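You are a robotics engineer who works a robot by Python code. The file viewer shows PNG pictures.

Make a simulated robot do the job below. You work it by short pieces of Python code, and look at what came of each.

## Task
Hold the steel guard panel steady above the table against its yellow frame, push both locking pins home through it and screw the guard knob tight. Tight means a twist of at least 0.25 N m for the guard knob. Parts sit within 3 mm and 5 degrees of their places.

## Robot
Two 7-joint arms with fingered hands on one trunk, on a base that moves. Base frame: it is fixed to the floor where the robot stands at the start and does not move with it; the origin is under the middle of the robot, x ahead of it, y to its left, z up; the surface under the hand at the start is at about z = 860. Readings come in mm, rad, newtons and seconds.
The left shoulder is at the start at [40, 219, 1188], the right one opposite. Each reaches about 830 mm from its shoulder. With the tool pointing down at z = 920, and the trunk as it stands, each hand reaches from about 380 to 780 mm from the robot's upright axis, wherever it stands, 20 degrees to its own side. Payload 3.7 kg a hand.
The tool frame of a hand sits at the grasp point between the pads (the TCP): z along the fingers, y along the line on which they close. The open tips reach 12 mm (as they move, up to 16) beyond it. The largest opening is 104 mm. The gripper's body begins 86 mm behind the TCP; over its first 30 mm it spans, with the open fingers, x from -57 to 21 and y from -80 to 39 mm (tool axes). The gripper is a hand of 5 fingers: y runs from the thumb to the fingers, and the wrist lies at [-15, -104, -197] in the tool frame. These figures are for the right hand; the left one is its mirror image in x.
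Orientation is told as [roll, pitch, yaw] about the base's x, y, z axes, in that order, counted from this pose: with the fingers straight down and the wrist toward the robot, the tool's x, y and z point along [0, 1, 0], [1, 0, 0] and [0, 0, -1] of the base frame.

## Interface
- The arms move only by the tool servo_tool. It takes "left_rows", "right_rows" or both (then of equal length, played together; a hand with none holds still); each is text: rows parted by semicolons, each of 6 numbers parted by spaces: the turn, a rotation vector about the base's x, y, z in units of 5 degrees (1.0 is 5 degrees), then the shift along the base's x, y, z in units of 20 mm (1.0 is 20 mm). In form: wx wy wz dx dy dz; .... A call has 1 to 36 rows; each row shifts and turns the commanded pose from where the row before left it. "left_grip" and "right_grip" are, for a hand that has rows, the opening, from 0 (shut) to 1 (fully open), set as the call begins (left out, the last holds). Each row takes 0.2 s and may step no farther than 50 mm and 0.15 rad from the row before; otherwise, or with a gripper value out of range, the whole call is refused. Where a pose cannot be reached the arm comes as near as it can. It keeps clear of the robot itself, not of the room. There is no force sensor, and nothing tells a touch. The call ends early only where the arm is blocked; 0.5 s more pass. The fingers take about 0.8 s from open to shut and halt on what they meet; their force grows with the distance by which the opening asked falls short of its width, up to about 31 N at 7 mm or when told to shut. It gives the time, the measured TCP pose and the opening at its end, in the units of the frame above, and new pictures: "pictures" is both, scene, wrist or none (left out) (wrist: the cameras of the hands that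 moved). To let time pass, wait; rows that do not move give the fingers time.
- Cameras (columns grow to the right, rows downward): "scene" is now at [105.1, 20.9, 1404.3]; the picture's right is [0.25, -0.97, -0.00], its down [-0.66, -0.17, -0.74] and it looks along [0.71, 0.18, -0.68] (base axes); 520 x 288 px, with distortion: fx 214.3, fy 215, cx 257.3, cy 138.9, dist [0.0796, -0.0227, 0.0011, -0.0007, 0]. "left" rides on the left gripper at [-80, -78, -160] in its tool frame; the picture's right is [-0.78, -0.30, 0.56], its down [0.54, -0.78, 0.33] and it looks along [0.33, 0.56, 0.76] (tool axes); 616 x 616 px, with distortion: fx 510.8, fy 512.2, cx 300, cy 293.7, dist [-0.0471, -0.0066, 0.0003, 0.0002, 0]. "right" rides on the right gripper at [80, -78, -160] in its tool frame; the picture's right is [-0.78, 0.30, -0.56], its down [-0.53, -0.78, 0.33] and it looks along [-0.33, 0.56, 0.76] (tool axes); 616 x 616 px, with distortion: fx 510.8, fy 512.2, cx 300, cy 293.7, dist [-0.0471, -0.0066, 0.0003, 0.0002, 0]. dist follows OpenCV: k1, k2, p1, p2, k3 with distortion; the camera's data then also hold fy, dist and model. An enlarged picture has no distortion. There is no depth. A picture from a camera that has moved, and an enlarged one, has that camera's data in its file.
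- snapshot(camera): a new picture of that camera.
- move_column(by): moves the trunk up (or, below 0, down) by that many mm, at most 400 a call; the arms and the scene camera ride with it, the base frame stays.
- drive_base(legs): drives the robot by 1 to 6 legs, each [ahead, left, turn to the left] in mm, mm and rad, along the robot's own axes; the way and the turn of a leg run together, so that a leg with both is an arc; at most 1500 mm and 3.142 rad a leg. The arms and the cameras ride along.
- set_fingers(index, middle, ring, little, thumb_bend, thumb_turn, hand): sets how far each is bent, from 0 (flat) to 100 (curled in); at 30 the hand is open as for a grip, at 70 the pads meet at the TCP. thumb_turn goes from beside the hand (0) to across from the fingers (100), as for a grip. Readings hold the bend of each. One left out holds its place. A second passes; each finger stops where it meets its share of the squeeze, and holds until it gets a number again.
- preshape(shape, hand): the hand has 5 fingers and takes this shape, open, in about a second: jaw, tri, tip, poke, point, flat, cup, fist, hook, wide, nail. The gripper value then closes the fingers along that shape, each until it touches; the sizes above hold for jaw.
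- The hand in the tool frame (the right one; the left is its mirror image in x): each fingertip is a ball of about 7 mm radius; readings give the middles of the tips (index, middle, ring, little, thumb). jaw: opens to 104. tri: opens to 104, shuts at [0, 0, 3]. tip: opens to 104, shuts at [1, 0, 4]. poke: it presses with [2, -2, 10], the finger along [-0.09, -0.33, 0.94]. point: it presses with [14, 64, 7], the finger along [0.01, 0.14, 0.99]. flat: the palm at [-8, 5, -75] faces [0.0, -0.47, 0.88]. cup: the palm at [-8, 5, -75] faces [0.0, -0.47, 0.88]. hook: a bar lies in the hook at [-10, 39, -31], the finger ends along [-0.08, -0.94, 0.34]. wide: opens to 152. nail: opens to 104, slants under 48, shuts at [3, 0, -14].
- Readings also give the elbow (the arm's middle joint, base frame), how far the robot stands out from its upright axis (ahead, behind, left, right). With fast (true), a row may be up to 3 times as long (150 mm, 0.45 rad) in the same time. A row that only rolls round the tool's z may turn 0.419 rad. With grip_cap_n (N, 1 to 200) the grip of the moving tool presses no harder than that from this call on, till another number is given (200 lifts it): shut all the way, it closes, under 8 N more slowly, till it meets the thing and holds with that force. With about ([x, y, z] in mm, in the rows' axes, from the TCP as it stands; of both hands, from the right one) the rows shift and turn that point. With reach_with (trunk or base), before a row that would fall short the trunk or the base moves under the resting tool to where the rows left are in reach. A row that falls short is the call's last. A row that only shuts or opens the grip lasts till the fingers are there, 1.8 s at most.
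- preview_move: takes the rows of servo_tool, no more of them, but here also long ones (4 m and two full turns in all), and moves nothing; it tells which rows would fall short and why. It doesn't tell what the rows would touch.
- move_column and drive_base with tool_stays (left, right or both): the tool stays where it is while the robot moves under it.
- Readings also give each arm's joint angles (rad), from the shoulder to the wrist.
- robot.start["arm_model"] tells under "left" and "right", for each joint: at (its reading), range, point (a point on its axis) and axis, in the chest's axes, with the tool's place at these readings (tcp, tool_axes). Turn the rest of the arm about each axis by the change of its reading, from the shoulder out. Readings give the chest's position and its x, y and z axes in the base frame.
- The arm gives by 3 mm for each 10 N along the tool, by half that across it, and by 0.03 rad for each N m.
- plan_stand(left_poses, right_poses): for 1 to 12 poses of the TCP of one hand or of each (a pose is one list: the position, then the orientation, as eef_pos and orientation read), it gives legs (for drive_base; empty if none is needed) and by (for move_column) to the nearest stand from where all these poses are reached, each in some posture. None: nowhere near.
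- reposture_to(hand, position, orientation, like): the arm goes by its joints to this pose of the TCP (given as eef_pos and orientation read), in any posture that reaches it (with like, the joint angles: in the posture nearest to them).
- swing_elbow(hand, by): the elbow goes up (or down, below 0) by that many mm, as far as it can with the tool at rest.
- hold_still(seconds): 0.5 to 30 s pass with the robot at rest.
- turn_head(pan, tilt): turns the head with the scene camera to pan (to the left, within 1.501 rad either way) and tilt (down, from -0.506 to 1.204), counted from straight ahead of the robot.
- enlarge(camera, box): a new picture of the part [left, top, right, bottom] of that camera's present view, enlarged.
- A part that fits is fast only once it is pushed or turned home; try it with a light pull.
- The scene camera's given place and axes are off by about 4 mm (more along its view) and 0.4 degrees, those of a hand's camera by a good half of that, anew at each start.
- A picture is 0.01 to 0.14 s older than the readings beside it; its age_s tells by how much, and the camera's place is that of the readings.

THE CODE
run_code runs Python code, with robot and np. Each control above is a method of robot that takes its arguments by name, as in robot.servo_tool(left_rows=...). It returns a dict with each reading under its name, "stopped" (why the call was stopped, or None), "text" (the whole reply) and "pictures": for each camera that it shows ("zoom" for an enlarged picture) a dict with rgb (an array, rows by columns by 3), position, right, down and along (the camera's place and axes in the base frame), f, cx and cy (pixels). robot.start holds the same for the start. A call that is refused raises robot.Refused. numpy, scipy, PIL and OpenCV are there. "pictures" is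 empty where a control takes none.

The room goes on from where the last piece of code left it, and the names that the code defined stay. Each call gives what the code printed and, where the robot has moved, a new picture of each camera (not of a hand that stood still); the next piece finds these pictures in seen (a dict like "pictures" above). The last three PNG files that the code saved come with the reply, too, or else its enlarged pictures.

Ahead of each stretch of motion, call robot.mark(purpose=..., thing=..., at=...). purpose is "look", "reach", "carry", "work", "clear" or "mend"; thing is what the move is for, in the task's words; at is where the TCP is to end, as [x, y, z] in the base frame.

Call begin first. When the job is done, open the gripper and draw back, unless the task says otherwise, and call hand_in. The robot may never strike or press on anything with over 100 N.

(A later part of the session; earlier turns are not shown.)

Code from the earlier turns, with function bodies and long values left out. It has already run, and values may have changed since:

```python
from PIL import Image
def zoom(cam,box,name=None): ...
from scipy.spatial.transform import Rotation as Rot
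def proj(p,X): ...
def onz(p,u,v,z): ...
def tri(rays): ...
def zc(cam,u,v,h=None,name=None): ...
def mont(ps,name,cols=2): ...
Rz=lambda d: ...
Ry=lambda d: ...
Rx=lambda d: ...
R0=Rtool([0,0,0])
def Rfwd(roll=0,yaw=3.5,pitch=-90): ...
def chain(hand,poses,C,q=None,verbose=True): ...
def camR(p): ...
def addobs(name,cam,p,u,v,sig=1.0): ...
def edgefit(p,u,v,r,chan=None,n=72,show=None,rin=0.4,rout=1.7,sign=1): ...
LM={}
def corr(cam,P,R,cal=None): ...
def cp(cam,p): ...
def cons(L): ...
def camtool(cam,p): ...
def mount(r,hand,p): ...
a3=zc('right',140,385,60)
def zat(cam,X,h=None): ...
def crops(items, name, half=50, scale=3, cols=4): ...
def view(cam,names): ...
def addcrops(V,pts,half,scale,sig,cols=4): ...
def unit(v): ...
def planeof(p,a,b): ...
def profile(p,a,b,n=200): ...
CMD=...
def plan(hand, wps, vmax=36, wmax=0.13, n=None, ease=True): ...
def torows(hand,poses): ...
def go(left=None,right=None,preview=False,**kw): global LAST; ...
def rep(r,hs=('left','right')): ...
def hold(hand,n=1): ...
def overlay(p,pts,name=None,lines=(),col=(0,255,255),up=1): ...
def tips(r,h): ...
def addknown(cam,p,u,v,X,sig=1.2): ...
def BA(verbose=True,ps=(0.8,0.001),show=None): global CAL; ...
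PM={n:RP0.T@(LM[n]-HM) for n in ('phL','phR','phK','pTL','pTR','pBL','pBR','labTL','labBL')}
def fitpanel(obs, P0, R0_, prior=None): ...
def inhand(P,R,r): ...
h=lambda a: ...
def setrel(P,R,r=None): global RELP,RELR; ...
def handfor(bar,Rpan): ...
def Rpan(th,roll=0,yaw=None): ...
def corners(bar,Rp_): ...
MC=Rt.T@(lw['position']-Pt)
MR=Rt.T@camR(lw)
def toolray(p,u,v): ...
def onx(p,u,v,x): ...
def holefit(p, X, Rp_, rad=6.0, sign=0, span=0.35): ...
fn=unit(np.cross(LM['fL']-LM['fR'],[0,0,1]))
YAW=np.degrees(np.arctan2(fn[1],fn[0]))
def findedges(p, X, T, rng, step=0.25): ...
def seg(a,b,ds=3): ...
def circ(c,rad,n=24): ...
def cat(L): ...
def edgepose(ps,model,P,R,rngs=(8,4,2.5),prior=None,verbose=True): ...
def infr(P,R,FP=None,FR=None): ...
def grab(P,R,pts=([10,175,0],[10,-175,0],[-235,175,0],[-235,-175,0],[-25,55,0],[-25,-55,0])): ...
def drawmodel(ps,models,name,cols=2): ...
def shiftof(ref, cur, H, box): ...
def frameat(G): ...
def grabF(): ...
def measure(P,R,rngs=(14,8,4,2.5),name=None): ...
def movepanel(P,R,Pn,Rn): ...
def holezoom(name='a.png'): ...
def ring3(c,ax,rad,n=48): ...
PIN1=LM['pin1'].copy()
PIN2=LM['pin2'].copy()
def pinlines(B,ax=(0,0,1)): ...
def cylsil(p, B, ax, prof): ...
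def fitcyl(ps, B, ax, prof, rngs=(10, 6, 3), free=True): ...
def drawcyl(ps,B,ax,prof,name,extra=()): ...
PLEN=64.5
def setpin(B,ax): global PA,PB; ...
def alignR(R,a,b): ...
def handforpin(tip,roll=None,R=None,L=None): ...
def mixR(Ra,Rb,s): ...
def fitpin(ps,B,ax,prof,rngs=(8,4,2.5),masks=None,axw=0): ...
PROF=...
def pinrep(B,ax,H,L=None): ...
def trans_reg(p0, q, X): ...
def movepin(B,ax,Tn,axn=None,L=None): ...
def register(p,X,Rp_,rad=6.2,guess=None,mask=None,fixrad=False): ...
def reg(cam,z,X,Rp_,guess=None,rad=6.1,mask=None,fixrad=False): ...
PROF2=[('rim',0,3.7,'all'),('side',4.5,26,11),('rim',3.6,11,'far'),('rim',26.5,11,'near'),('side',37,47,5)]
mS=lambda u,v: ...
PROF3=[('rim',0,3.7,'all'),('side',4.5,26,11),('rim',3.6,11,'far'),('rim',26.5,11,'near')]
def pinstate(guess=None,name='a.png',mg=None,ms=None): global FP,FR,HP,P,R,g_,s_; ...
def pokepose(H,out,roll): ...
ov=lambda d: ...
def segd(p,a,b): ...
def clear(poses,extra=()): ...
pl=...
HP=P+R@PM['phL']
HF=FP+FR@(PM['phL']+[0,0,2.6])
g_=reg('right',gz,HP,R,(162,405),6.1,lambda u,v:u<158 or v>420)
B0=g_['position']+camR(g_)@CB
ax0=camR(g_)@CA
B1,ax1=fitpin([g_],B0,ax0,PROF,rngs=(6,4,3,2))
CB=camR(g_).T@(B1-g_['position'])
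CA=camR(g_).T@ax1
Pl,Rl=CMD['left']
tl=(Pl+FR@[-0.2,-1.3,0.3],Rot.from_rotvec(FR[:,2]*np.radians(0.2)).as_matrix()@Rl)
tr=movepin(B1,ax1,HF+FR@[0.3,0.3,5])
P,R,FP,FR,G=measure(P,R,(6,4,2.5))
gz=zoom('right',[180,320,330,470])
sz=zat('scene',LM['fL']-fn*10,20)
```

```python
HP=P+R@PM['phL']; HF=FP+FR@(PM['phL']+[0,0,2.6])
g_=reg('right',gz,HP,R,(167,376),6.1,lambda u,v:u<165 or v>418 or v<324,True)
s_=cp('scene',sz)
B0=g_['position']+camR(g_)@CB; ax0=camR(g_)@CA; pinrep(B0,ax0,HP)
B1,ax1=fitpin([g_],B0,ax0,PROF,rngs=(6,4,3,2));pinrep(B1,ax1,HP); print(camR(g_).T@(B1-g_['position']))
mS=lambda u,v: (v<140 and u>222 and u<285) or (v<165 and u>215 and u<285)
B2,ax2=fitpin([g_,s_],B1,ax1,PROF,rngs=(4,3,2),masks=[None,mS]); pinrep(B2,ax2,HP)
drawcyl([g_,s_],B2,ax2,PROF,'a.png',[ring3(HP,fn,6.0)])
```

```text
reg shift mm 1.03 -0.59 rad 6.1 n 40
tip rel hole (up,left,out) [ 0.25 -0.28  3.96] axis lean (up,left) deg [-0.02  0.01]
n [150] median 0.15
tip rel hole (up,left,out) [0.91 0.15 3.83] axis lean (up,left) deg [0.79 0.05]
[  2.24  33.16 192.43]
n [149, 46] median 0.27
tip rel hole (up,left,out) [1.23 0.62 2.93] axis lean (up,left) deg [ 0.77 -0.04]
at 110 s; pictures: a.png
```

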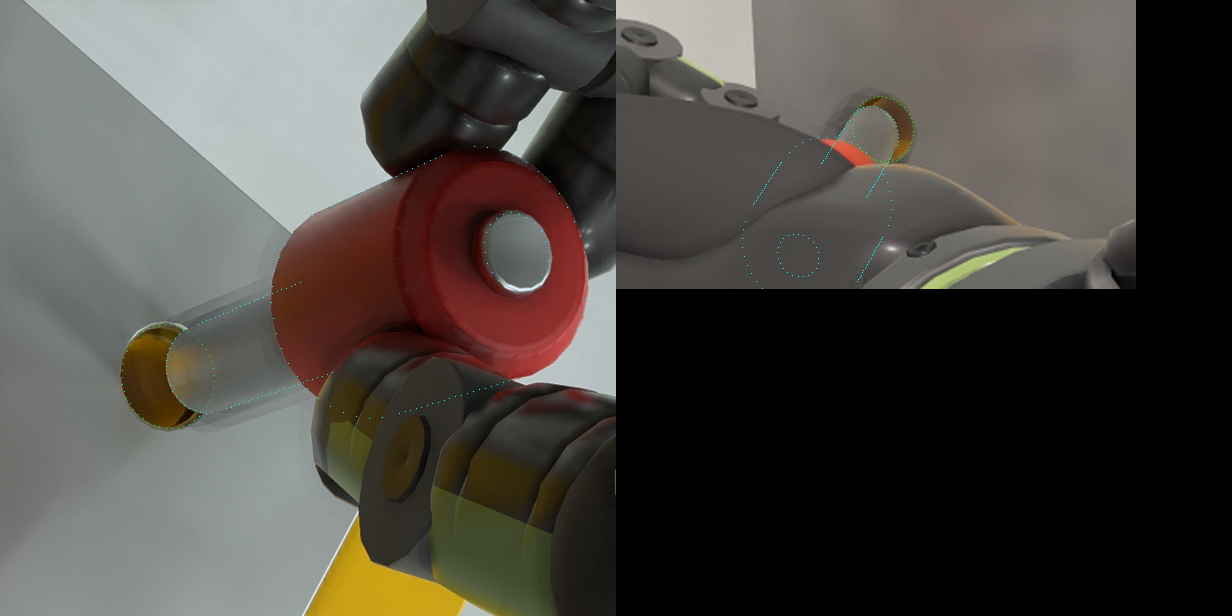

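```python
Pa,Rh=movepin(B2,unit(ax2*0.75+fn*0.25),B2+unit(ax2*0.75+fn*0.25)*PLEN+FR@[-1.3,-1.25,0])
r=go(right=[(Pa+fn*d,Rh) for d in (0.3,2,4.5,7,10,13,16,19.5)])
gz=zoom('right',[180,320,330,470]); sz=zat('scene',LM['fL']-fn*10,20); mont([gz,sz],'a.png')
```

```text
clock 111.7 stopped None
right [ 604.1  295.3 1230. ] err [-1.46 -0.25 -0.59] [ 0.02  0.39 -0.02] open 13.3 bend [66.0, 65.0, 100.0, 100.0, 64.0, 100.0]
   q [1.766, 0.099, -1.593, 1.534, 0.34, -0.703, -0.264] elbow [353.5, -108.9, 1258.4]
   tips [[9.1, 13.6, 4.1], [-8.8, 13.5, 4.0], [-25.1, -4.1, -66.0], [-37.0, -6.0, -71.3], [-0.1, -15.6, 2.7]]
chest [6.1, 119.8, 1197.0]
at 112 s; pictures: scene, right, a.png
```

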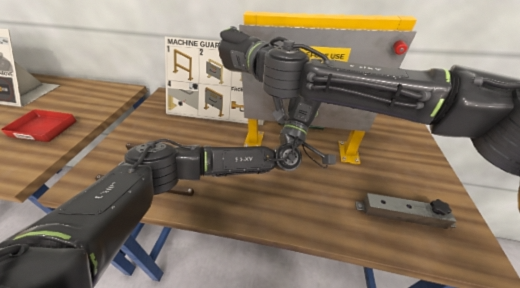

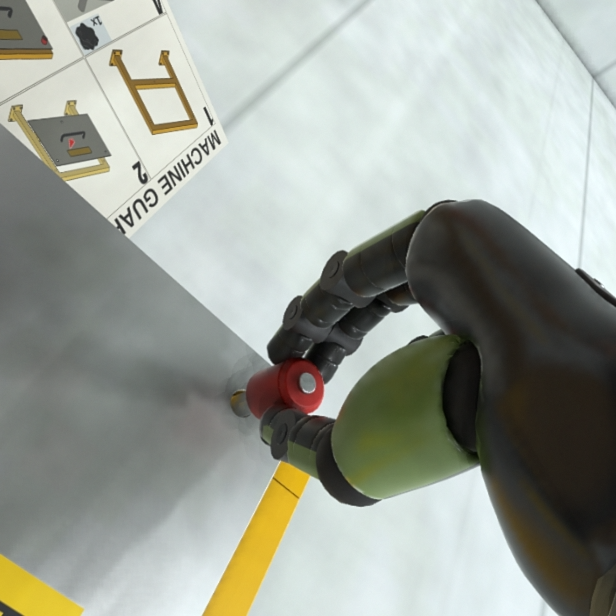

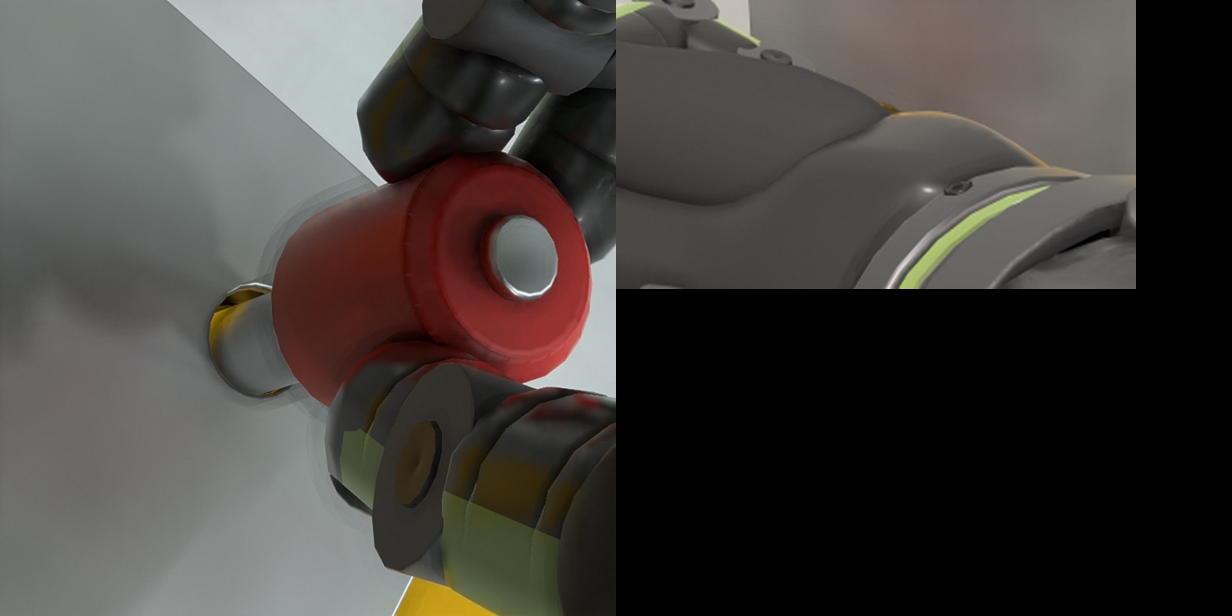

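```python
g_=reg('right',gz,HP,R,(257,341),6.1,lambda u,v:u<262,True)
B0=g_['position']+camR(g_)@CB; ax0=camR(g_)@CA
B1,ax1=fitpin([g_],B0,ax0,PROF2,rngs=(6,4,3,2));pinrep(B1,ax1,HF); print('head', FR.T@(B1-HF),camR(g_).T@(B1-g_['position']))
drawcyl([g_],B1,ax1,PROF2,'a.png',[ring3(HP,fn,6.0)])
```

```text
reg shift mm 2.5 0.55 rad 6.1 n 33
n [104] median 0.29
tip rel hole (up,left,out) [ -1.02  -0.93 -15.66] axis lean (up,left) deg [-2.44 -1.71]
head [ 1.73  1.   48.75] [  3.14  33.73 193.75]
at 112 s; pictures: a.png
```

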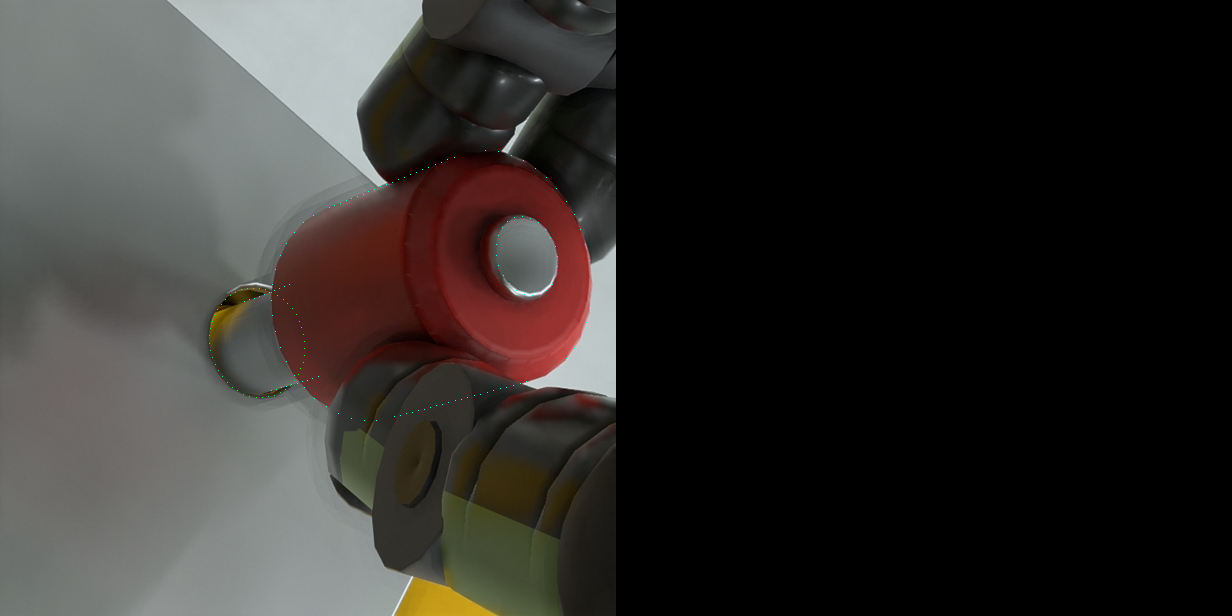

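```python
Ph,Rh=CMD['right']; Pa=Ph+FR@[-1.3,-0.7,0]
ov=lambda d:max(0,d-5)
r=go(right=[(Pa+fn*d+FR@[-0.2*ov(d),0,0],Rh) for d in (1.5,4.5,7.5,10.5,13)])
gz=zoom('right',[180,320,330,470]); Image.fromarray(gz['rgb']).save('a.png')
```

```text
clock 113.0 stopped None
right [ 613.1  297.6 1229.1] err [-5.47  1.93  1.41] [0.03 0.28 0.17] open 13.3 bend [66.0, 65.0, 100.0, 100.0, 64.0, 100.0]
   q [1.756, 0.089, -1.597, 1.487, 0.337, -0.665, -0.274] elbow [352.7, -106.3, 1252.7]
   tips [[9.0, 11.6, 3.8], [-8.8, 13.5, 4.0], [-25.1, -4.1, -66.0], [-37.0, -6.0, -71.3], [-0.1, -15.6, 2.7]]
chest [3.4, 118.8, 1195.6]
at 113 s; pictures: scene, right, a.png
```

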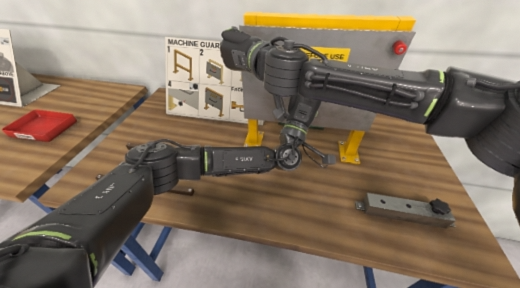

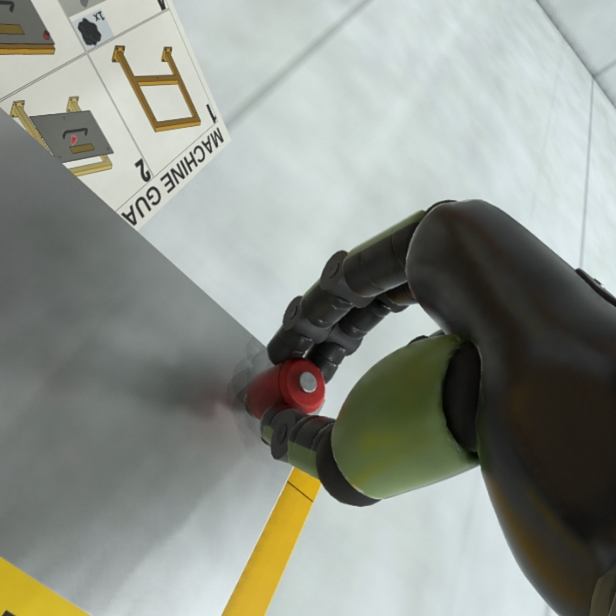

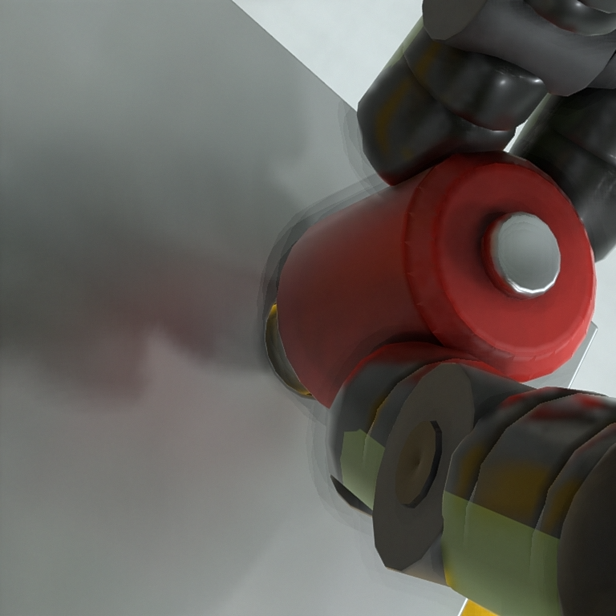

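```python
P,R,FP,FR,G=measure(P,R,(6,4,2.5))
HP=P+R@PM['phL']; HF=FP+FR@(PM['phL']+[0,0,2.6])
g_=reg('right',gz,HP,R,(315,340),6.1,lambda u,v:(u<272 and v>300) or (v>365 and u<308 and v-u>85),True)
B0=g_['position']+camR(g_)@CB; ax0=camR(g_)@CA
B1,ax1=fitpin([g_],B0,ax0,PROF3,rngs=(6,4,3,2));pinrep(B1,ax1,HF); print('head', FR.T@(B1-HF),camR(g_).T@(B1-g_['position']))
drawcyl([g_],B1,ax1,PROF3,'a.png',[ring3(HP,fn,6.0)])
```

```text
edges 477 median res 0.23
frame shift [0.02 0.16 0.  ] 0.989 [0.1  0.06 0.  ] 0.995
rot about (up,left,out) [ 0.7   0.14 -0.19]
  phL off (up,left,out) [0.06 0.78 6.37]
  phR off (up,left,out) [-1.08  0.81  2.23]
  phK off (up,left,out) [-0.51  1.52  4.82]
  corners out [6.6  1.85 7.27 2.52]
reg shift mm 1.35 -0.07 rad 6.1 n 20
n [94] median 0.25
tip rel hole (up,left,out) [ -0.97  -1.28 -22.07] axis lean (up,left) deg [-0.28 -2.2 ]
head [-0.66  1.2  42.38] [  3.3   33.3  192.86]
at 113 s; pictures: a.png
```

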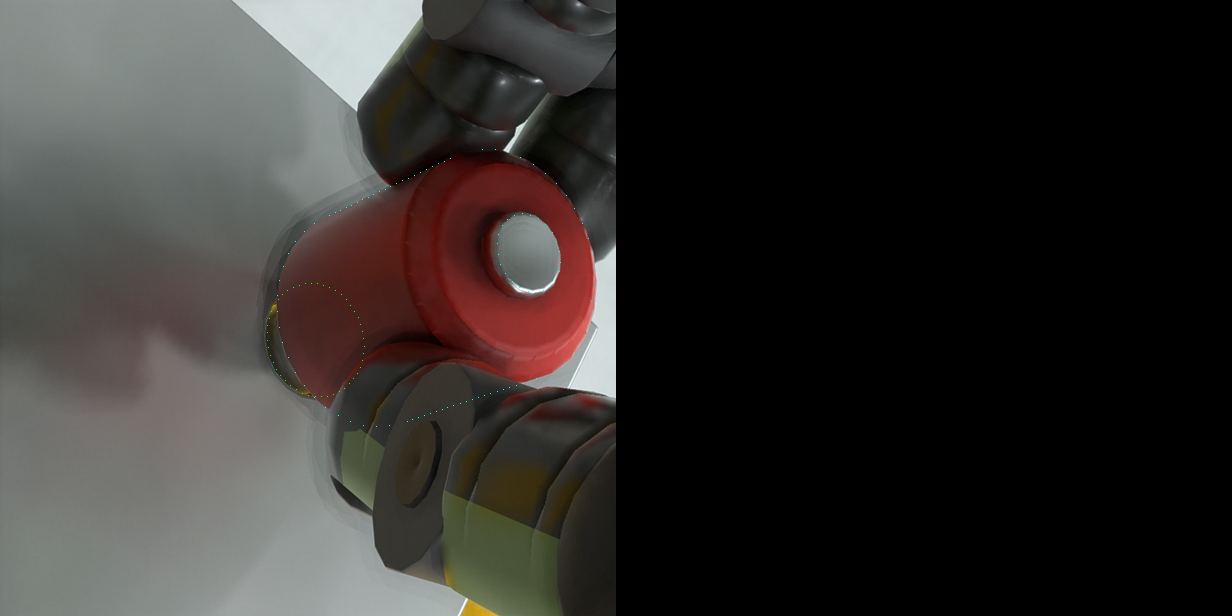

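```python
Pl,Rl=CMD['left']; Ph,Rh=CMD['right']; Pa=Ph+FR@[0.3,-1.0,0]
r=go(right=[(Pa+fn*d+FR@[-0.06*d,-0.05*d,0],Rh) for d in (1.5,4.5,7.5,10,12)],left=[(Pl+FR@[-0.2*s,0,-3.2*s],Rl) for s in (0.4,0.8,1)])
gz=zoom('right',[180,320,330,470]); Image.fromarray(gz['rgb']).save('a.png')
P,R,FP,FR,G=measure(P,R,(10,6,4,2.5))
```

```text
clock 114.5 stopped None
left [ 666.9  111.5 1110.2] err [-3.85  0.3   2.36] [ 0.08  0.7  -0.58] open 60.1 bend [91.0, 94.0, 88.0, 80.0, 3.0, 94.0]
   q [1.152, 0.302, -1.525, 1.395, -1.147, -1.121, 1.927] elbow [319.0, 415.2, 1070.3]
   tips [[0.6, -12.3, -41.0], [9.8, -7.4, -49.1], [26.5, -4.0, -43.9], [32.8, -16.2, -24.3], [-10.3, -77.7, -7.2]]
right [ 622.5  296.4 1227.9] err [-8.15  1.57  0.63] [0.16 0.12 0.37] open 14.5 bend [66.0, 66.0, 100.0, 100.0, 63.0, 100.0]
   q [1.752, 0.082, -1.602, 1.438, 0.347, -0.62, -0.29] elbow [354.6, -108.8, 1252.4]
   tips [[7.5, 11.4, 4.2], [-9.1, 12.7, 2.6], [-25.1, -4.1, -66.0], [-37.0, -6.0, -71.3], [-0.1, -15.0, 1.6]]
chest [2.5, 119.6, 1197.0]
edges 439 median res 0.21
frame shift [0.22 0.03 0.  ] 0.993 [0.22 0.01 0.  ] 0.997
rot about (up,left,out) [ 0.04  0.1  -0.18]
  phL off (up,left,out) [-0.16  0.73  2.29]
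  phR off (up,left,out) [-1.2   0.74  2.03]
  phK off (up,left,out) [-0.68  1.41  2.56]
  corners out [2.26 1.96 2.77 2.47]
at 114 s; pictures: scene, right, a.png
```

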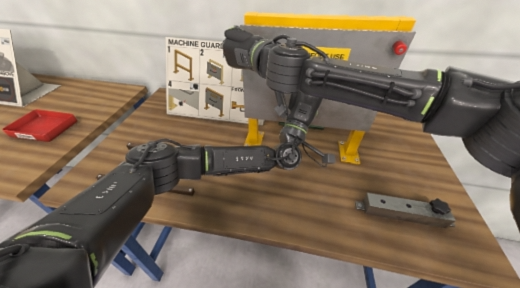

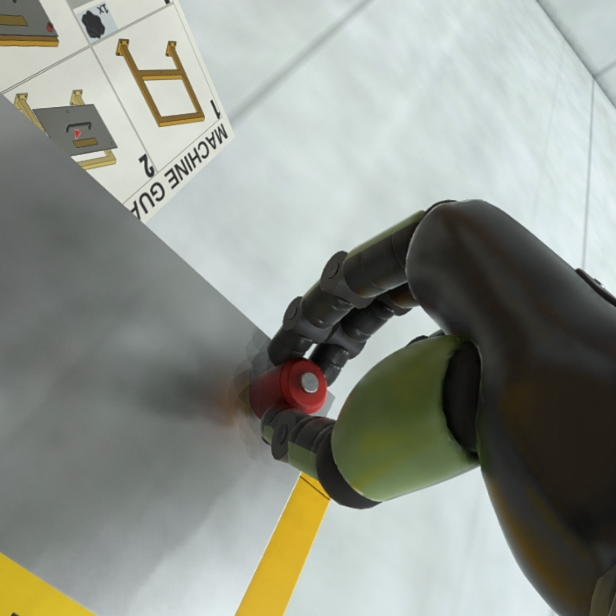

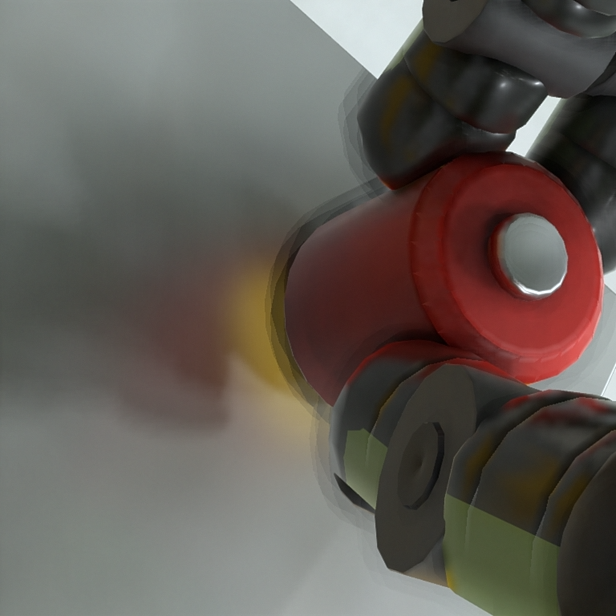

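```python
Pl,Rl=CMD['left']; Ph,Rh=CMD['right']
r=go(right=[(Ph+fn*d+FR@[-0.05*d,-0.06*d,0],Rh) for d in (2.5,5,7.5,9.5,11)],left=[(Pl+FR@[0,0,-1.0*s],Rl) for s in (0,0,0.3,0.7,1)])
gz=zoom('right',[190,310,350,470]); Image.fromarray(gz['rgb']).save('a.png')
P,R,FP,FR,G=measure(P,R,(10,6,4,2.5))
g_=cp('right',gz); B0=g_['position']+camR(g_)@(CB+[1.8,0,0]); 
B1,ax1=fitpin([g_],B0,camR(g_)@CA,PROF3,rngs=(8,6,4,3,2)); print('head', FR.T@(B1-HF),camR(g_).T@(B1-g_['position']))
```

```text
clock 115.7 stopped None
left [ 667.   111.4 1110.3] err [-4.75  0.14  2.46] [ 0.2   0.69 -0.7 ] open 60.1 bend [91.0, 94.0, 88.0, 80.0, 3.0, 94.0]
   q [1.15, 0.298, -1.525, 1.381, -1.15, -1.117, 1.937] elbow [322.8, 415.2, 1071.2]
   tips [[0.6, -12.3, -41.0], [9.8, -7.4, -49.1], [26.5, -4.0, -43.9], [32.8, -16.2, -24.3], [-10.3, -77.7, -7.2]]
right [ 628.7  297.  1228.3] err [-12.97   2.13   1.58] [0.22 0.13 0.49] open 14.5 bend [67.0, 66.0, 100.0, 100.0, 63.0, 100.0]
   q [1.747, 0.072, -1.606, 1.396, 0.354, -0.586, -0.298] elbow [353.5, -101.5, 1250.3]
   tips [[7.5, 11.4, 4.2], [-9.1, 12.7, 2.6], [-25.1, -4.1, -66.0], [-37.0, -6.0, -71.3], [-0.9, -15.2, 1.2]]
chest [-0.7, 119.5, 1197.0]
edges 458 median res 0.22
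frame shift [0.15 0.02 0.  ] 0.993 [ 0.21 -0.07  0.  ] 0.995
rot about (up,left,out) [ 0.03  0.12 -0.18]
  phL off (up,left,out) [-0.11  0.77  2.37]
  phR off (up,left,out) [-1.18  0.77  2.16]
  phK off (up,left,out) [-0.64  1.47  2.73]
  corners out [2.32 2.08 2.91 2.68]
n [99] median 0.35
head [-1.    1.62 28.19] [  4.44  33.03 191.25]
at 116 s; pictures: scene, right, a.png
```

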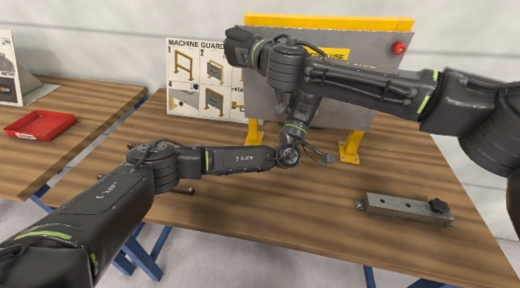

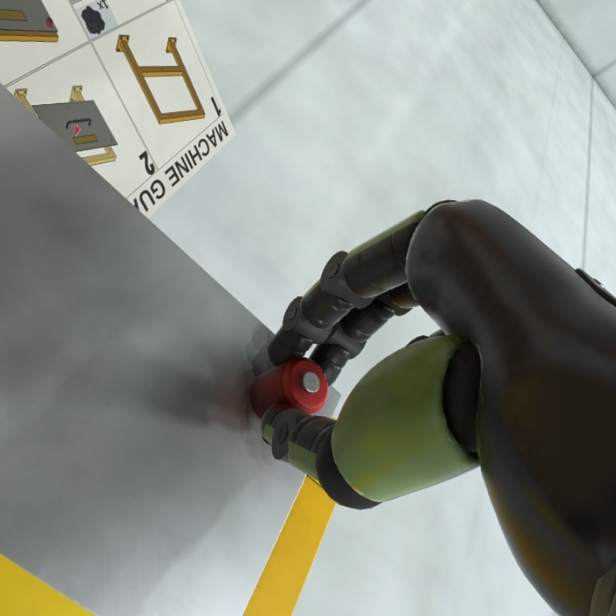

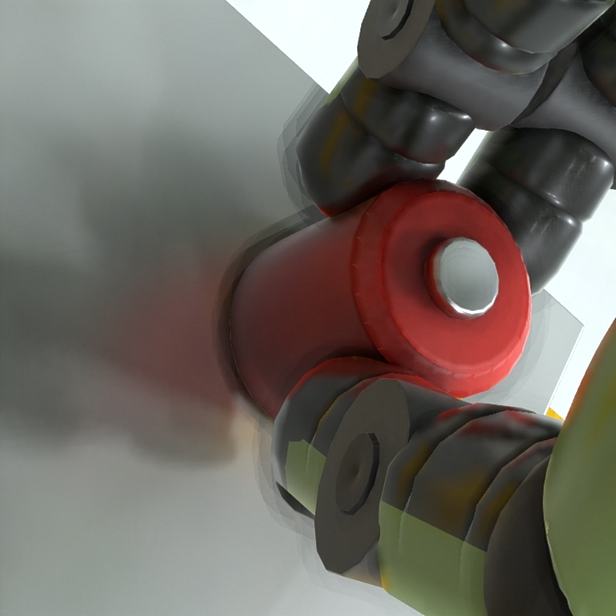

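```python
Pl,Rl=CMD['left']; Ph,Rh=CMD['right']
out=Ph-fn*75+FR@[5,-70,0]
robot.mark(purpose='clear',thing='second locking pin',at=out.tolist())
pr=[(Ph-fn*d,Rh) for d in (5,11,13,20,36,52)]+[(Ph-fn*66+FR@[2,-18,0],Rh),(Ph-fn*73+FR@[4,-48,0],Rh),(out,Rh)]
r=go(right=pr,left=[(Pl+FR@[0,0,4.2*s],Rl) for s in (0.35,0.85,1)],right_grip=0.45)
P,R,FP,FR,G=measure(P,R,(10,6,4,2.5))
szs=[zat('scene',LM[n]-fn*15,25) for n in ('fL','fR')]; gz=zat('right',LM['fL']-fn*15,70); mont([gz]+szs,'a.png',3)
```

```text
clock 118.1 stopped None
left [ 666.9  111.6 1109.7] err [-0.66  0.6   1.86] [ 0.19  0.75 -0.64] open 60.3 bend [91.0, 94.0, 88.0, 80.0, 3.0, 94.0]
   q [1.147, 0.309, -1.525, 1.412, -1.148, -1.126, 1.916] elbow [319.7, 416.4, 1072.0]
   tips [[0.6, -12.3, -41.0], [9.7, -5.8, -49.0], [26.5, -4.0, -43.9], [32.8, -16.2, -24.3], [-11.2, -77.4, -6.5]]
right [ 573.5  223.  1230.4] err [ 2.25  2.73 -1.35] [0.27 0.19 0.08] open 47.6 bend [52.0, 52.0, 95.0, 96.0, 51.0, 100.0]
   q [1.763, 0.346, -1.578, 1.847, 0.323, -0.77, -0.248] elbow [338.6, -186.5, 1256.2]
   tips [[9.4, 31.6, 3.8], [-8.7, 30.3, 4.3], [-25.0, -7.2, -54.8], [-36.1, -8.7, -61.9], [0.1, -32.1, 3.0]]
chest [6.8, 120.1, 1198.4]
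edges 504 median res 0.24
frame shift [0.12 0.07 0.  ] 0.989 [0.18 0.03 0.  ] 0.995
rot about (up,left,out) [ 0.03  0.09 -0.14]
  phL off (up,left,out) [-0.57  0.86  2.35]
  phR off (up,left,out) [-1.38  0.86  2.18]
  phK off (up,left,out) [-0.97  1.38  2.62]
  corners out [2.32 2.12 2.77 2.57]
at 118 s; pictures: scene, right, a.png
```

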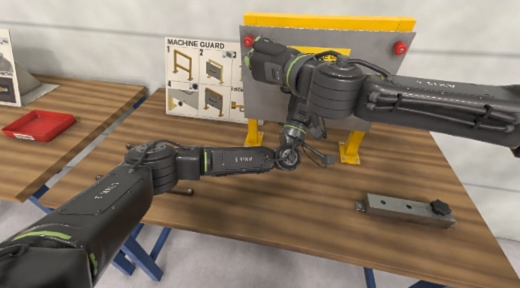

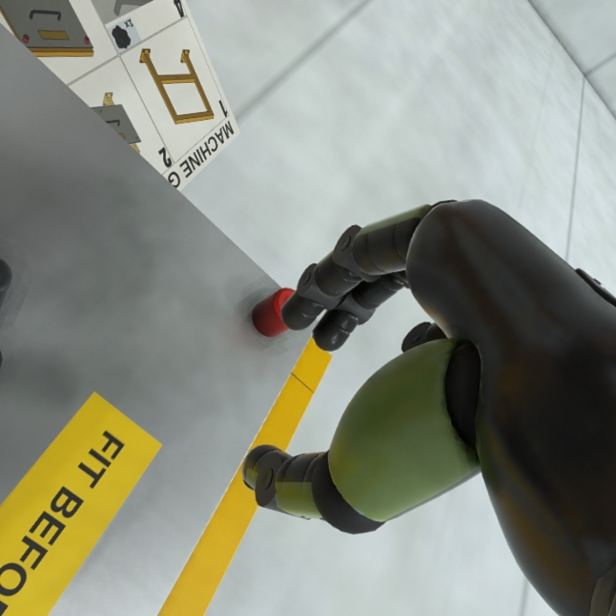

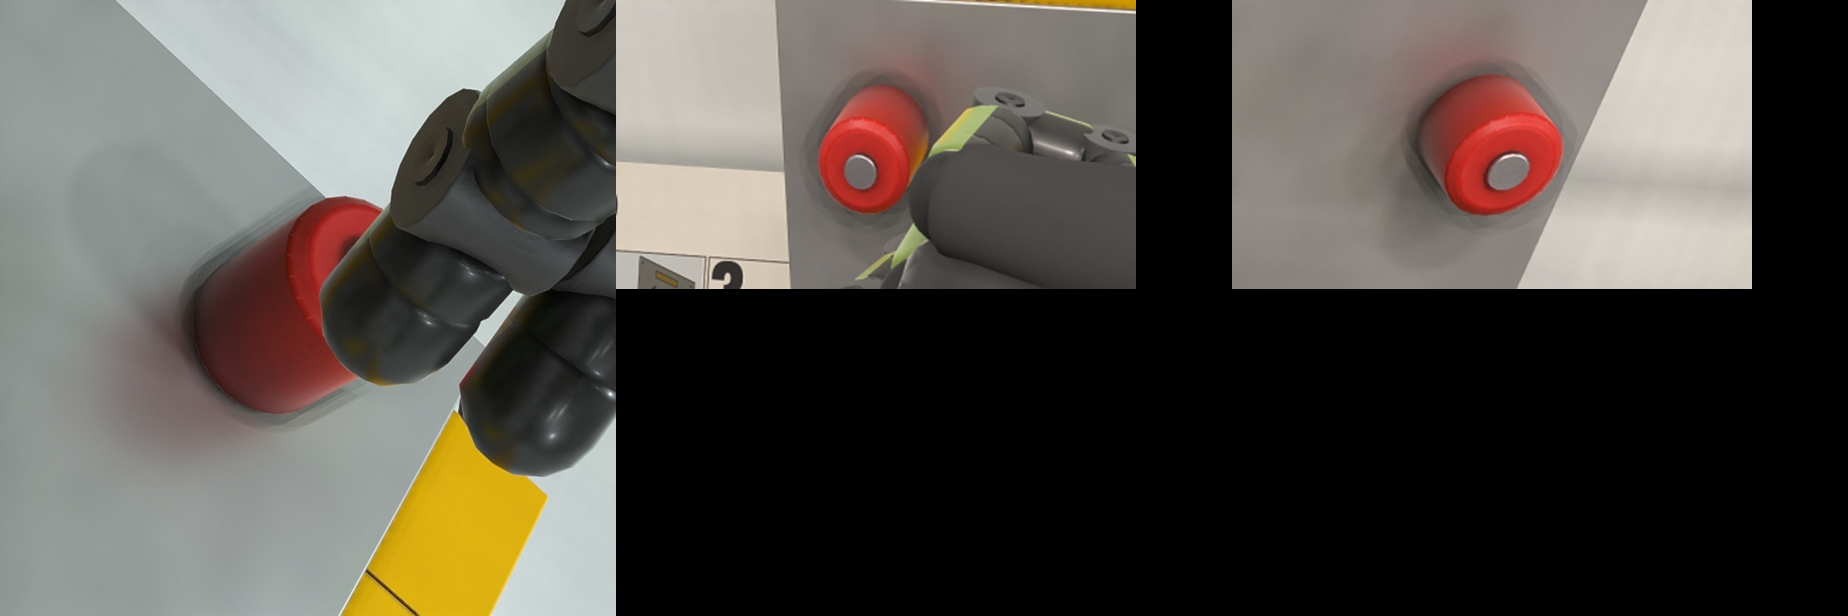

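```python
out_=[]
for sz,n in zip(szs,('phL','phR')):
    s_=cp('scene',sz); HF=FP+FR@(PM[n]+[0,0,2.3])
    B1,ax1=fitpin([s_],HF-fn*27,fn,PROF3,rngs=(7,4,3,2),axw=100); o=s_['position']; d=unit(B1-o)
    # where the ray through the button passes the hole's axis
    X,e=tri([(o,d),(HF,fn)]); print(n,'head',FR.T@(B1-HF),'by axis',FR.T@(X-HF),e)
g_=cp('right',gz); s_=cp('scene',szs[0]); HF=FP+FR@(PM['phL']+[0,0,2.3])
B1,ax1=fitpin([s_,g_],HF-fn*27,fn,PROF3,rngs=(9,7,4,3,2),masks=[None,lambda u,v:u<318 or v<205 or (v>372 and u<355)],axw=100); print('stereo',FR.T@(B1-HF))
```

```text
n [108] median 0.3
phL head [-1.19  0.36 26.35] by axis [-0.1  -0.15 29.16] [0.1791363185567185, 0.1791363185569015]
n [108] median 0.41
phR head [-0.95 -0.5  26.78] by axis [-0.15  0.13 28.62] [0.19539609282091433, 0.19539609282094772]
n [108, 59] median 0.43
stereo [-0.13 -0.32 28.99]
at 118 s; pictures: none, as the robot has not moved
```

```python
a3_=cp('right',a3)
lob=np.array([onz(a3_,u,v,922) for u,v in [(150,5),(335,14),(434,188),(346,343),(148,350),(38,172)]]); KC=lob.mean(0)
print(KC,[ (round(np.degrees(np.arctan2(*(l-KC)[1::-1])),1),round(np.linalg.norm(l-KC),1)) for l in lob])
val=np.array([onz(a3_,u,v,922) for u,v in [(245,22),(378,105),(388,255),(250,334),(100,255),(103,95)]]); print([round(np.linalg.norm(l-KC),1) for l in val])
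print('pin line',PIN1,PIN2,PIN2+(PIN2-PIN1))
robot.mark(purpose='clear',thing='guard panel handle',at=[480,470,1170])
r=robot.set_fingers(hand='left',index=83,middle=85,ring=83,little=70); rep(r,['left']); print(r['left_shape'])
P,R,FP,FR,G=measure(P,R,(10,6,4,2.5)); inhand(P,R,r)
Image.fromarray(robot.snapshot(camera='left')['pictures']['left']['rgb']).save('a.png')
```

```text
[ 494.78 -222.76  922.  ] [(np.float64(61.0), np.float64(20.1)), (np.float64(4.6), np.float64(20.1)), (np.float64(-60.0), np.float64(19.7)), (np.float64(-117.2), np.float64(19.8)), (np.float64(-176.0), np.float64(19.9)), (np.float64(122.4), np.float64(20.0))]
[np.float64(16.4), np.float64(16.0), np.float64(16.6), np.float64(16.1), np.float64(16.3), np.float64(16.2)]
pin line [ 486.56 -102.95  927.05] [ 490.21 -162.82  927.07] [ 493.87 -222.68  927.08]
clock 119.4 stopped None
left [ 660.6  111.3 1115.7] err [-6.96  0.3   7.86] [-0.42 -0.9   0.79] open 51.2 bend [84.0, 87.0, 82.0, 72.0, 0.0, 94.0]
   q [1.138, 0.293, -1.522, 1.398, -1.169, -1.159, 1.911] elbow [320.1, 412.7, 1071.9]
   tips [[-1.9, -14.3, -24.4], [10.7, -14.3, -32.2], [26.5, -6.9, -26.3], [37.0, 4.8, -12.5], [-11.2, -77.4, -6.5]]
chest [1.1, 120.1, 1198.4]
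fingers
edges 533 median res 0.25
frame shift [0.1  0.06 0.  ] 0.986 [ 0.18 -0.04  0.  ] 0.997
rot about (up,left,out) [-0.    0.09 -0.05]
  phL off (up,left,out) [-1.34  0.89  2.36]
  phR off (up,left,out) [-1.66  0.89  2.36]
  phK off (up,left,out) [-1.5   1.09  2.7 ]
  corners out [2.31 2.32 2.74 2.75]
panel origin [ 660.31  129.95 1228.36] rot vs table pose (xyz deg) [ 88.6  -86.39 -84.97]
bar centre in tool [ 12.46  -0.24 -44.59] rot in tool (about bar x, y, z) [-0.74  8.42 -8.53]
at 119 s; pictures: scene, left, a.png
```

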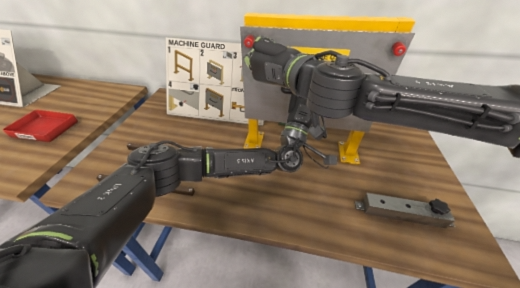

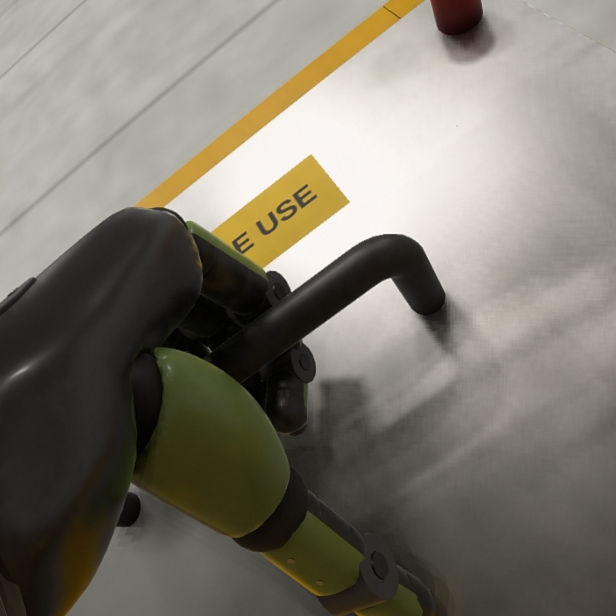

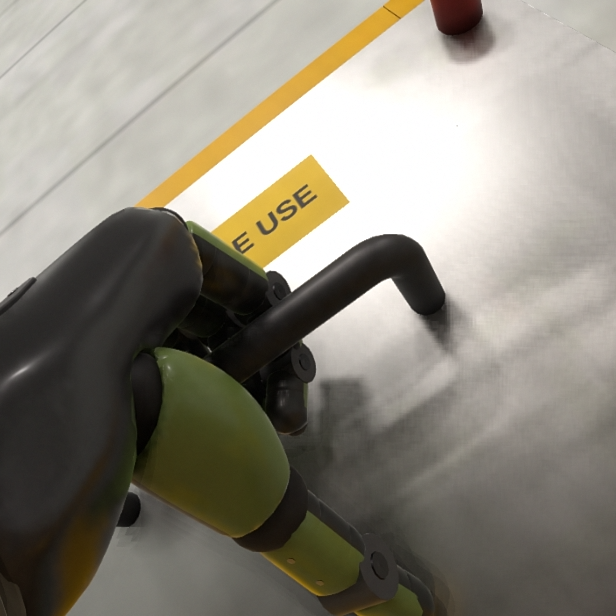

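```python
Pl,Rl=CMD['left']
r=go(left=[(Pl+FR@[-4*s,0,10.5*s],Rl) for s in (0.4,0.8,1)])
r=robot.set_fingers(hand='left',index=76,middle=78,ring=75,little=50); rep(r,['left']); inhand(P,R,r)
```

```text
clock 120.5 stopped None
left [ 659.3  113.2 1114. ] err [ 2.22  2.87 10.16] [-0.25 -0.82  1.02] open 51.3 bend [84.0, 85.0, 83.0, 71.0, 0.0, 94.0]
   q [1.133, 0.3, -1.517, 1.422, -1.168, -1.166, 1.89] elbow [320.9, 413.3, 1067.6]
   tips [[-2.5, -13.5, -24.4], [10.4, -10.7, -28.5], [26.3, -9.2, -31.9], [38.4, 6.5, -11.4], [-11.2, -77.4, -6.5]]
chest [5.1, 119.7, 1197.3]
clock 121.8 stopped None
left [ 655.8  113.7 1112.3] err [-1.28  3.37  8.46] [-0.2  -0.32 -0.14] open 55.0 bend [76.0, 78.0, 76.0, 52.0, 0.0, 94.0]
   q [1.133, 0.311, -1.52, 1.433, -1.166, -1.152, 1.901] elbow [321.4, 416.6, 1068.2]
   tips [[-5.5, -6.6, -6.1], [10.2, -7.0, -12.7], [24.4, -5.0, -11.8], [37.7, 31.8, -11.7], [-11.2, -77.4, -6.5]]
chest [2.2, 120.8, 1199.7]
panel origin [ 660.31  129.95 1228.36] rot vs table pose (xyz deg) [ 88.6  -86.39 -84.97]
bar centre in tool [ 10.31   3.19 -39.91] rot in tool (about bar x, y, z) [-1.24  9.39 -8.76]
at 122 s; pictures: scene, left
```

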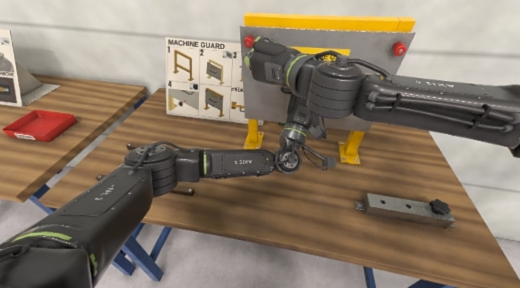

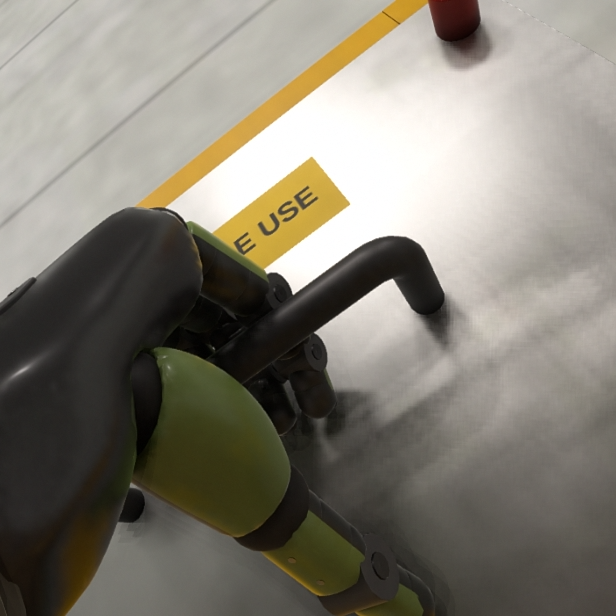

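```python
Pl,Rl=CMD['left']
r=go(left=[(Pl+FR@[2*s,0,12.5*s],Rl) for s in (0.4,0.8,1)]); inhand(P,R,r)
```

```text
clock 122.9 stopped None
left [ 647.3  113.3 1114.8] err [2.7  3.76 8.96] [-0.34 -0.16  0.44] open 59.4 bend [75.0, 78.0, 75.0, 51.0, 0.0, 94.0]
   q [1.14, 0.326, -1.529, 1.494, -1.136, -1.183, 1.855] elbow [318.7, 421.1, 1069.3]
   tips [[-7.5, -2.2, -4.3], [10.2, -7.0, -12.7], [24.1, -4.3, -9.0], [38.2, 33.3, -11.6], [-11.2, -77.4, -6.5]]
chest [5.8, 118.7, 1197.2]
panel origin [ 660.31  129.95 1228.36] rot vs table pose (xyz deg) [ 88.6  -86.39 -84.97]
bar centre in tool [ 11.5    0.74 -31.3 ] rot in tool (about bar x, y, z) [-1.44  8.82 -8.61]
at 123 s; pictures: scene, left
```

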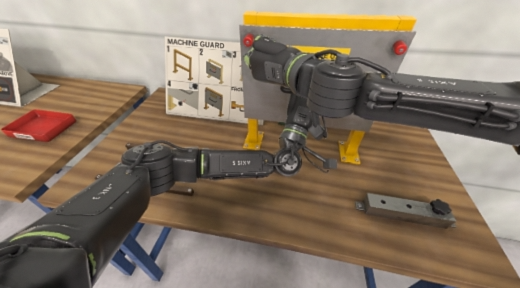

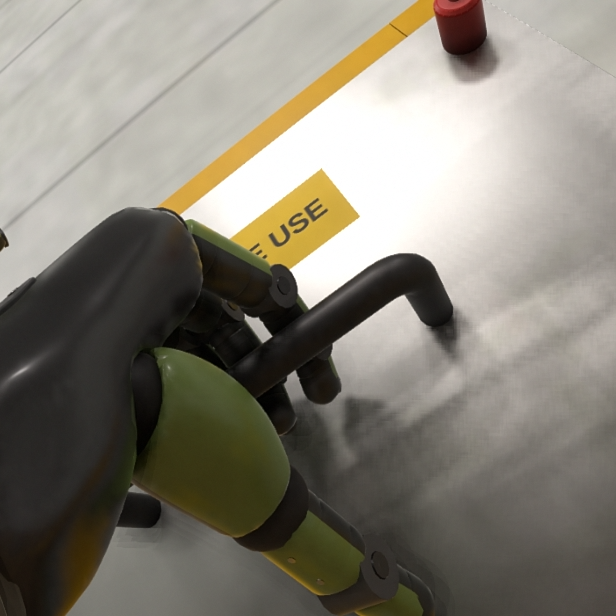

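```python
r=robot.preshape(shape='jaw',hand='left'); rep(r,['left']); LAST=r
GC=CB+CA*8.3; print('grip centre in cam',GC)
KC=np.array([494.2,-222.7,923.])
Rk=Rz(32.5)@R0
Pl,Rl=CMD['left']; Ph,Rh=CMD['right']
pr=plan('right',[([545,30,1230],mixR(Rh,Rk,0.2)),([515,-150,1120],mixR(Rh,Rk,0.7)),(KC+[-1.5,1.5,45],Rk)],vmax=38,wmax=0.13)
Rl2=Rfwd(0,YAW-20,-65)
pll=plan('left',[(Pl+FR@[-2,0,52],Rl),(Pl+FR@[-14,25,85],Rl),([535,330,1095],mixR(Rl,Rl2,0.6)),([500,450,1100],Rl2)],n=len(pr))
def clear2(pr,pll):
    out=[]
    for (p_,R_),(Pl,Rl) in zip(pr,pll):
        w=Pl+Rl@[15,-104,-197]
        caps=[(w,Pl+Rl@[17,15,-60],45),(Pl+Rl@[-6,60,0],Pl+Rl@[42,60,0],12),(Pl+Rl@[17,35,-60],Pl+Rl@[17,60,0],30),(Pl+Rl@[-80,-78,-160],w,28)]
        parts=[([80,-78,-160],28),([-15,-104,-197],50),([-17,0,-75],45),([-10,-50,-130],42),([0,-40,-50],18),([0,30,0],20),([0,-30,0],12)]
        out.append(min(segd(p_+R_@np.array(c),a,b)-rr-r2 for c,rr in parts for a,b,r2 in caps))
    print(np.round(out))
clear2(pr,pll); go(left=pll,right=pr,preview=True)
```

```text
clock 123.8 stopped None
left [ 642.4  110.9 1109.9] err [-2.2   1.36  4.06] [ 0.06 -0.1  -0.13] open 95.8 bend [34.0, 36.0, 33.0, 36.0, 34.0, 100.0]
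   q [1.133, 0.33, -1.539, 1.497, -1.147, -1.183, 1.862] elbow [314.0, 421.7, 1066.5]
   tips [[-6.2, 53.3, 4.7], [11.6, 51.0, 4.6], [28.3, 55.6, 2.5], [42.0, 51.9, -16.2], [0.4, -59.9, 1.3]]
chest [3.9, 120.2, 1196.8]
grip centre in cam [ -2.52  36.34 198.26]
[ 63.  47.  36.  24.  34.  64. 102. 143. 187. 232. 279. 325. 369. 400.
 432. 463. 496. 531. 557. 569.]
20 rows; every row is in reach
left fingertips at the last pose, as now bent (base frame): [[523.0, 436.0, 1151.0], [529.0, 452.0, 1153.0], [531.0, 469.0, 1154.0], [518.0, 488.0, 1158.0], [476.0, 456.0, 1047.0]]
right fingertips at the last pose, as now bent (base frame): [[515.0, -198.0, 964.0], [525.0, -213.0, 964.0], [501.0, -247.0, 1022.0], [505.0, -257.0, 1029.0], [467.0, -239.0, 964.0]]
at 124 s; pictures: scene, left
```

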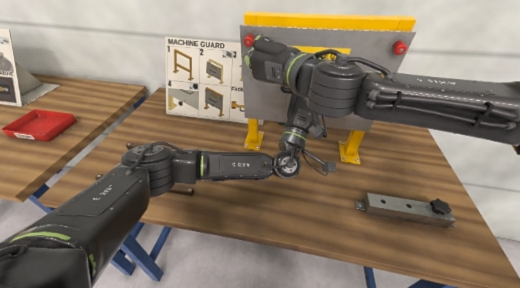

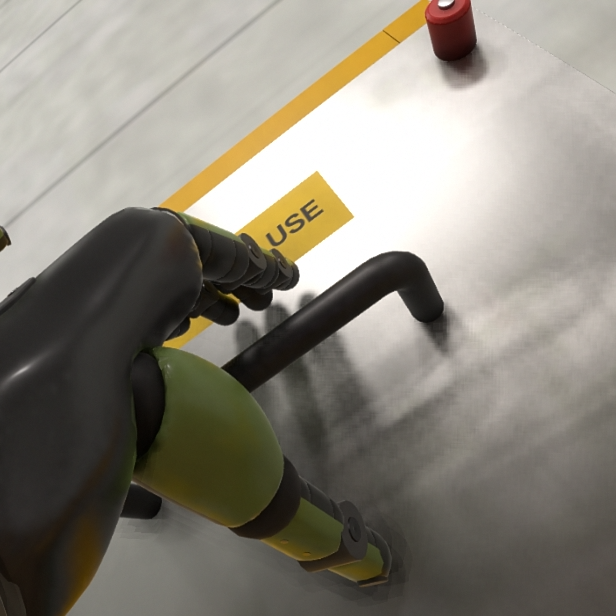

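```python
KH=LM['fK']-fn*12
def leftcam(Pt,Rt):
    R=Rt@MR; return dict(position=Pt+Rt@MC,right=R[:,0],down=R[:,1],along=R[:,2],f=510.8,cx=300,cy=293.7)
C=np.array(r['chest position']); q=np.array(r['left_joint angles']); best=[]
Pp=np.array([560,440,1080.])
for yaw in range(-70,1,10):
  for pit in range(-70,-9,10):
    for roll in (-30,-15,0,15):
        Rt=Rz(yaw)@Rx(roll)@Ry(pit)@R0; c=leftcam(Pp,Rt); u,v=proj(c,KH)[0]
        if (KH-c['position'])@c['along']>0 and 380<u<560 and 60<v<330:
            best.append((Rot.from_matrix(Rt@CMD['left'][1].T).magnitude(),yaw,pit,roll,u,v,c['position'].round()))
for b_ in sorted(best,key=lambda b:b[0])[:8]: print(b_)
```

```text
(0.8977516991261095, -50, -50, 15, np.float64(544.3666680021948), np.float64(192.98760973134648), array([ 377.,  515., 1102.]))
(0.965069851107064, -60, -60, 15, np.float64(530.6505099085327), np.float64(289.94980050419673), array([ 397.,  554., 1072.]))
(0.9730626407984178, -50, -50, 0, np.float64(552.5890642580639), np.float64(237.63193305591432), array([ 383.,  521., 1126.]))
(0.9986303743913245, -50, -40, 15, np.float64(509.6725184272957), np.float64(141.57480353415022), array([ 378.,  502., 1131.]))
(1.023414938878196, -60, -50, 15, np.float64(495.087743062361), np.float64(238.3393539412244), array([ 392.,  546., 1102.]))
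(1.0292024627916372, -60, -60, 0, np.float64(528.8755363650591), np.float64(320.214903739858), array([ 398.,  555., 1094.]))
(1.0826642060200824, -50, -40, 0, np.float64(516.9192949714708), np.float64(186.3739486829689), array([ 390.,  513., 1155.]))
(1.1025412488310875, -50, -50, -15, np.float64(547.8368211349556), np.float64(281.90594910561487), array([ 395.,  530., 1146.]))
at 124 s; pictures: none, as the robot has not moved
```

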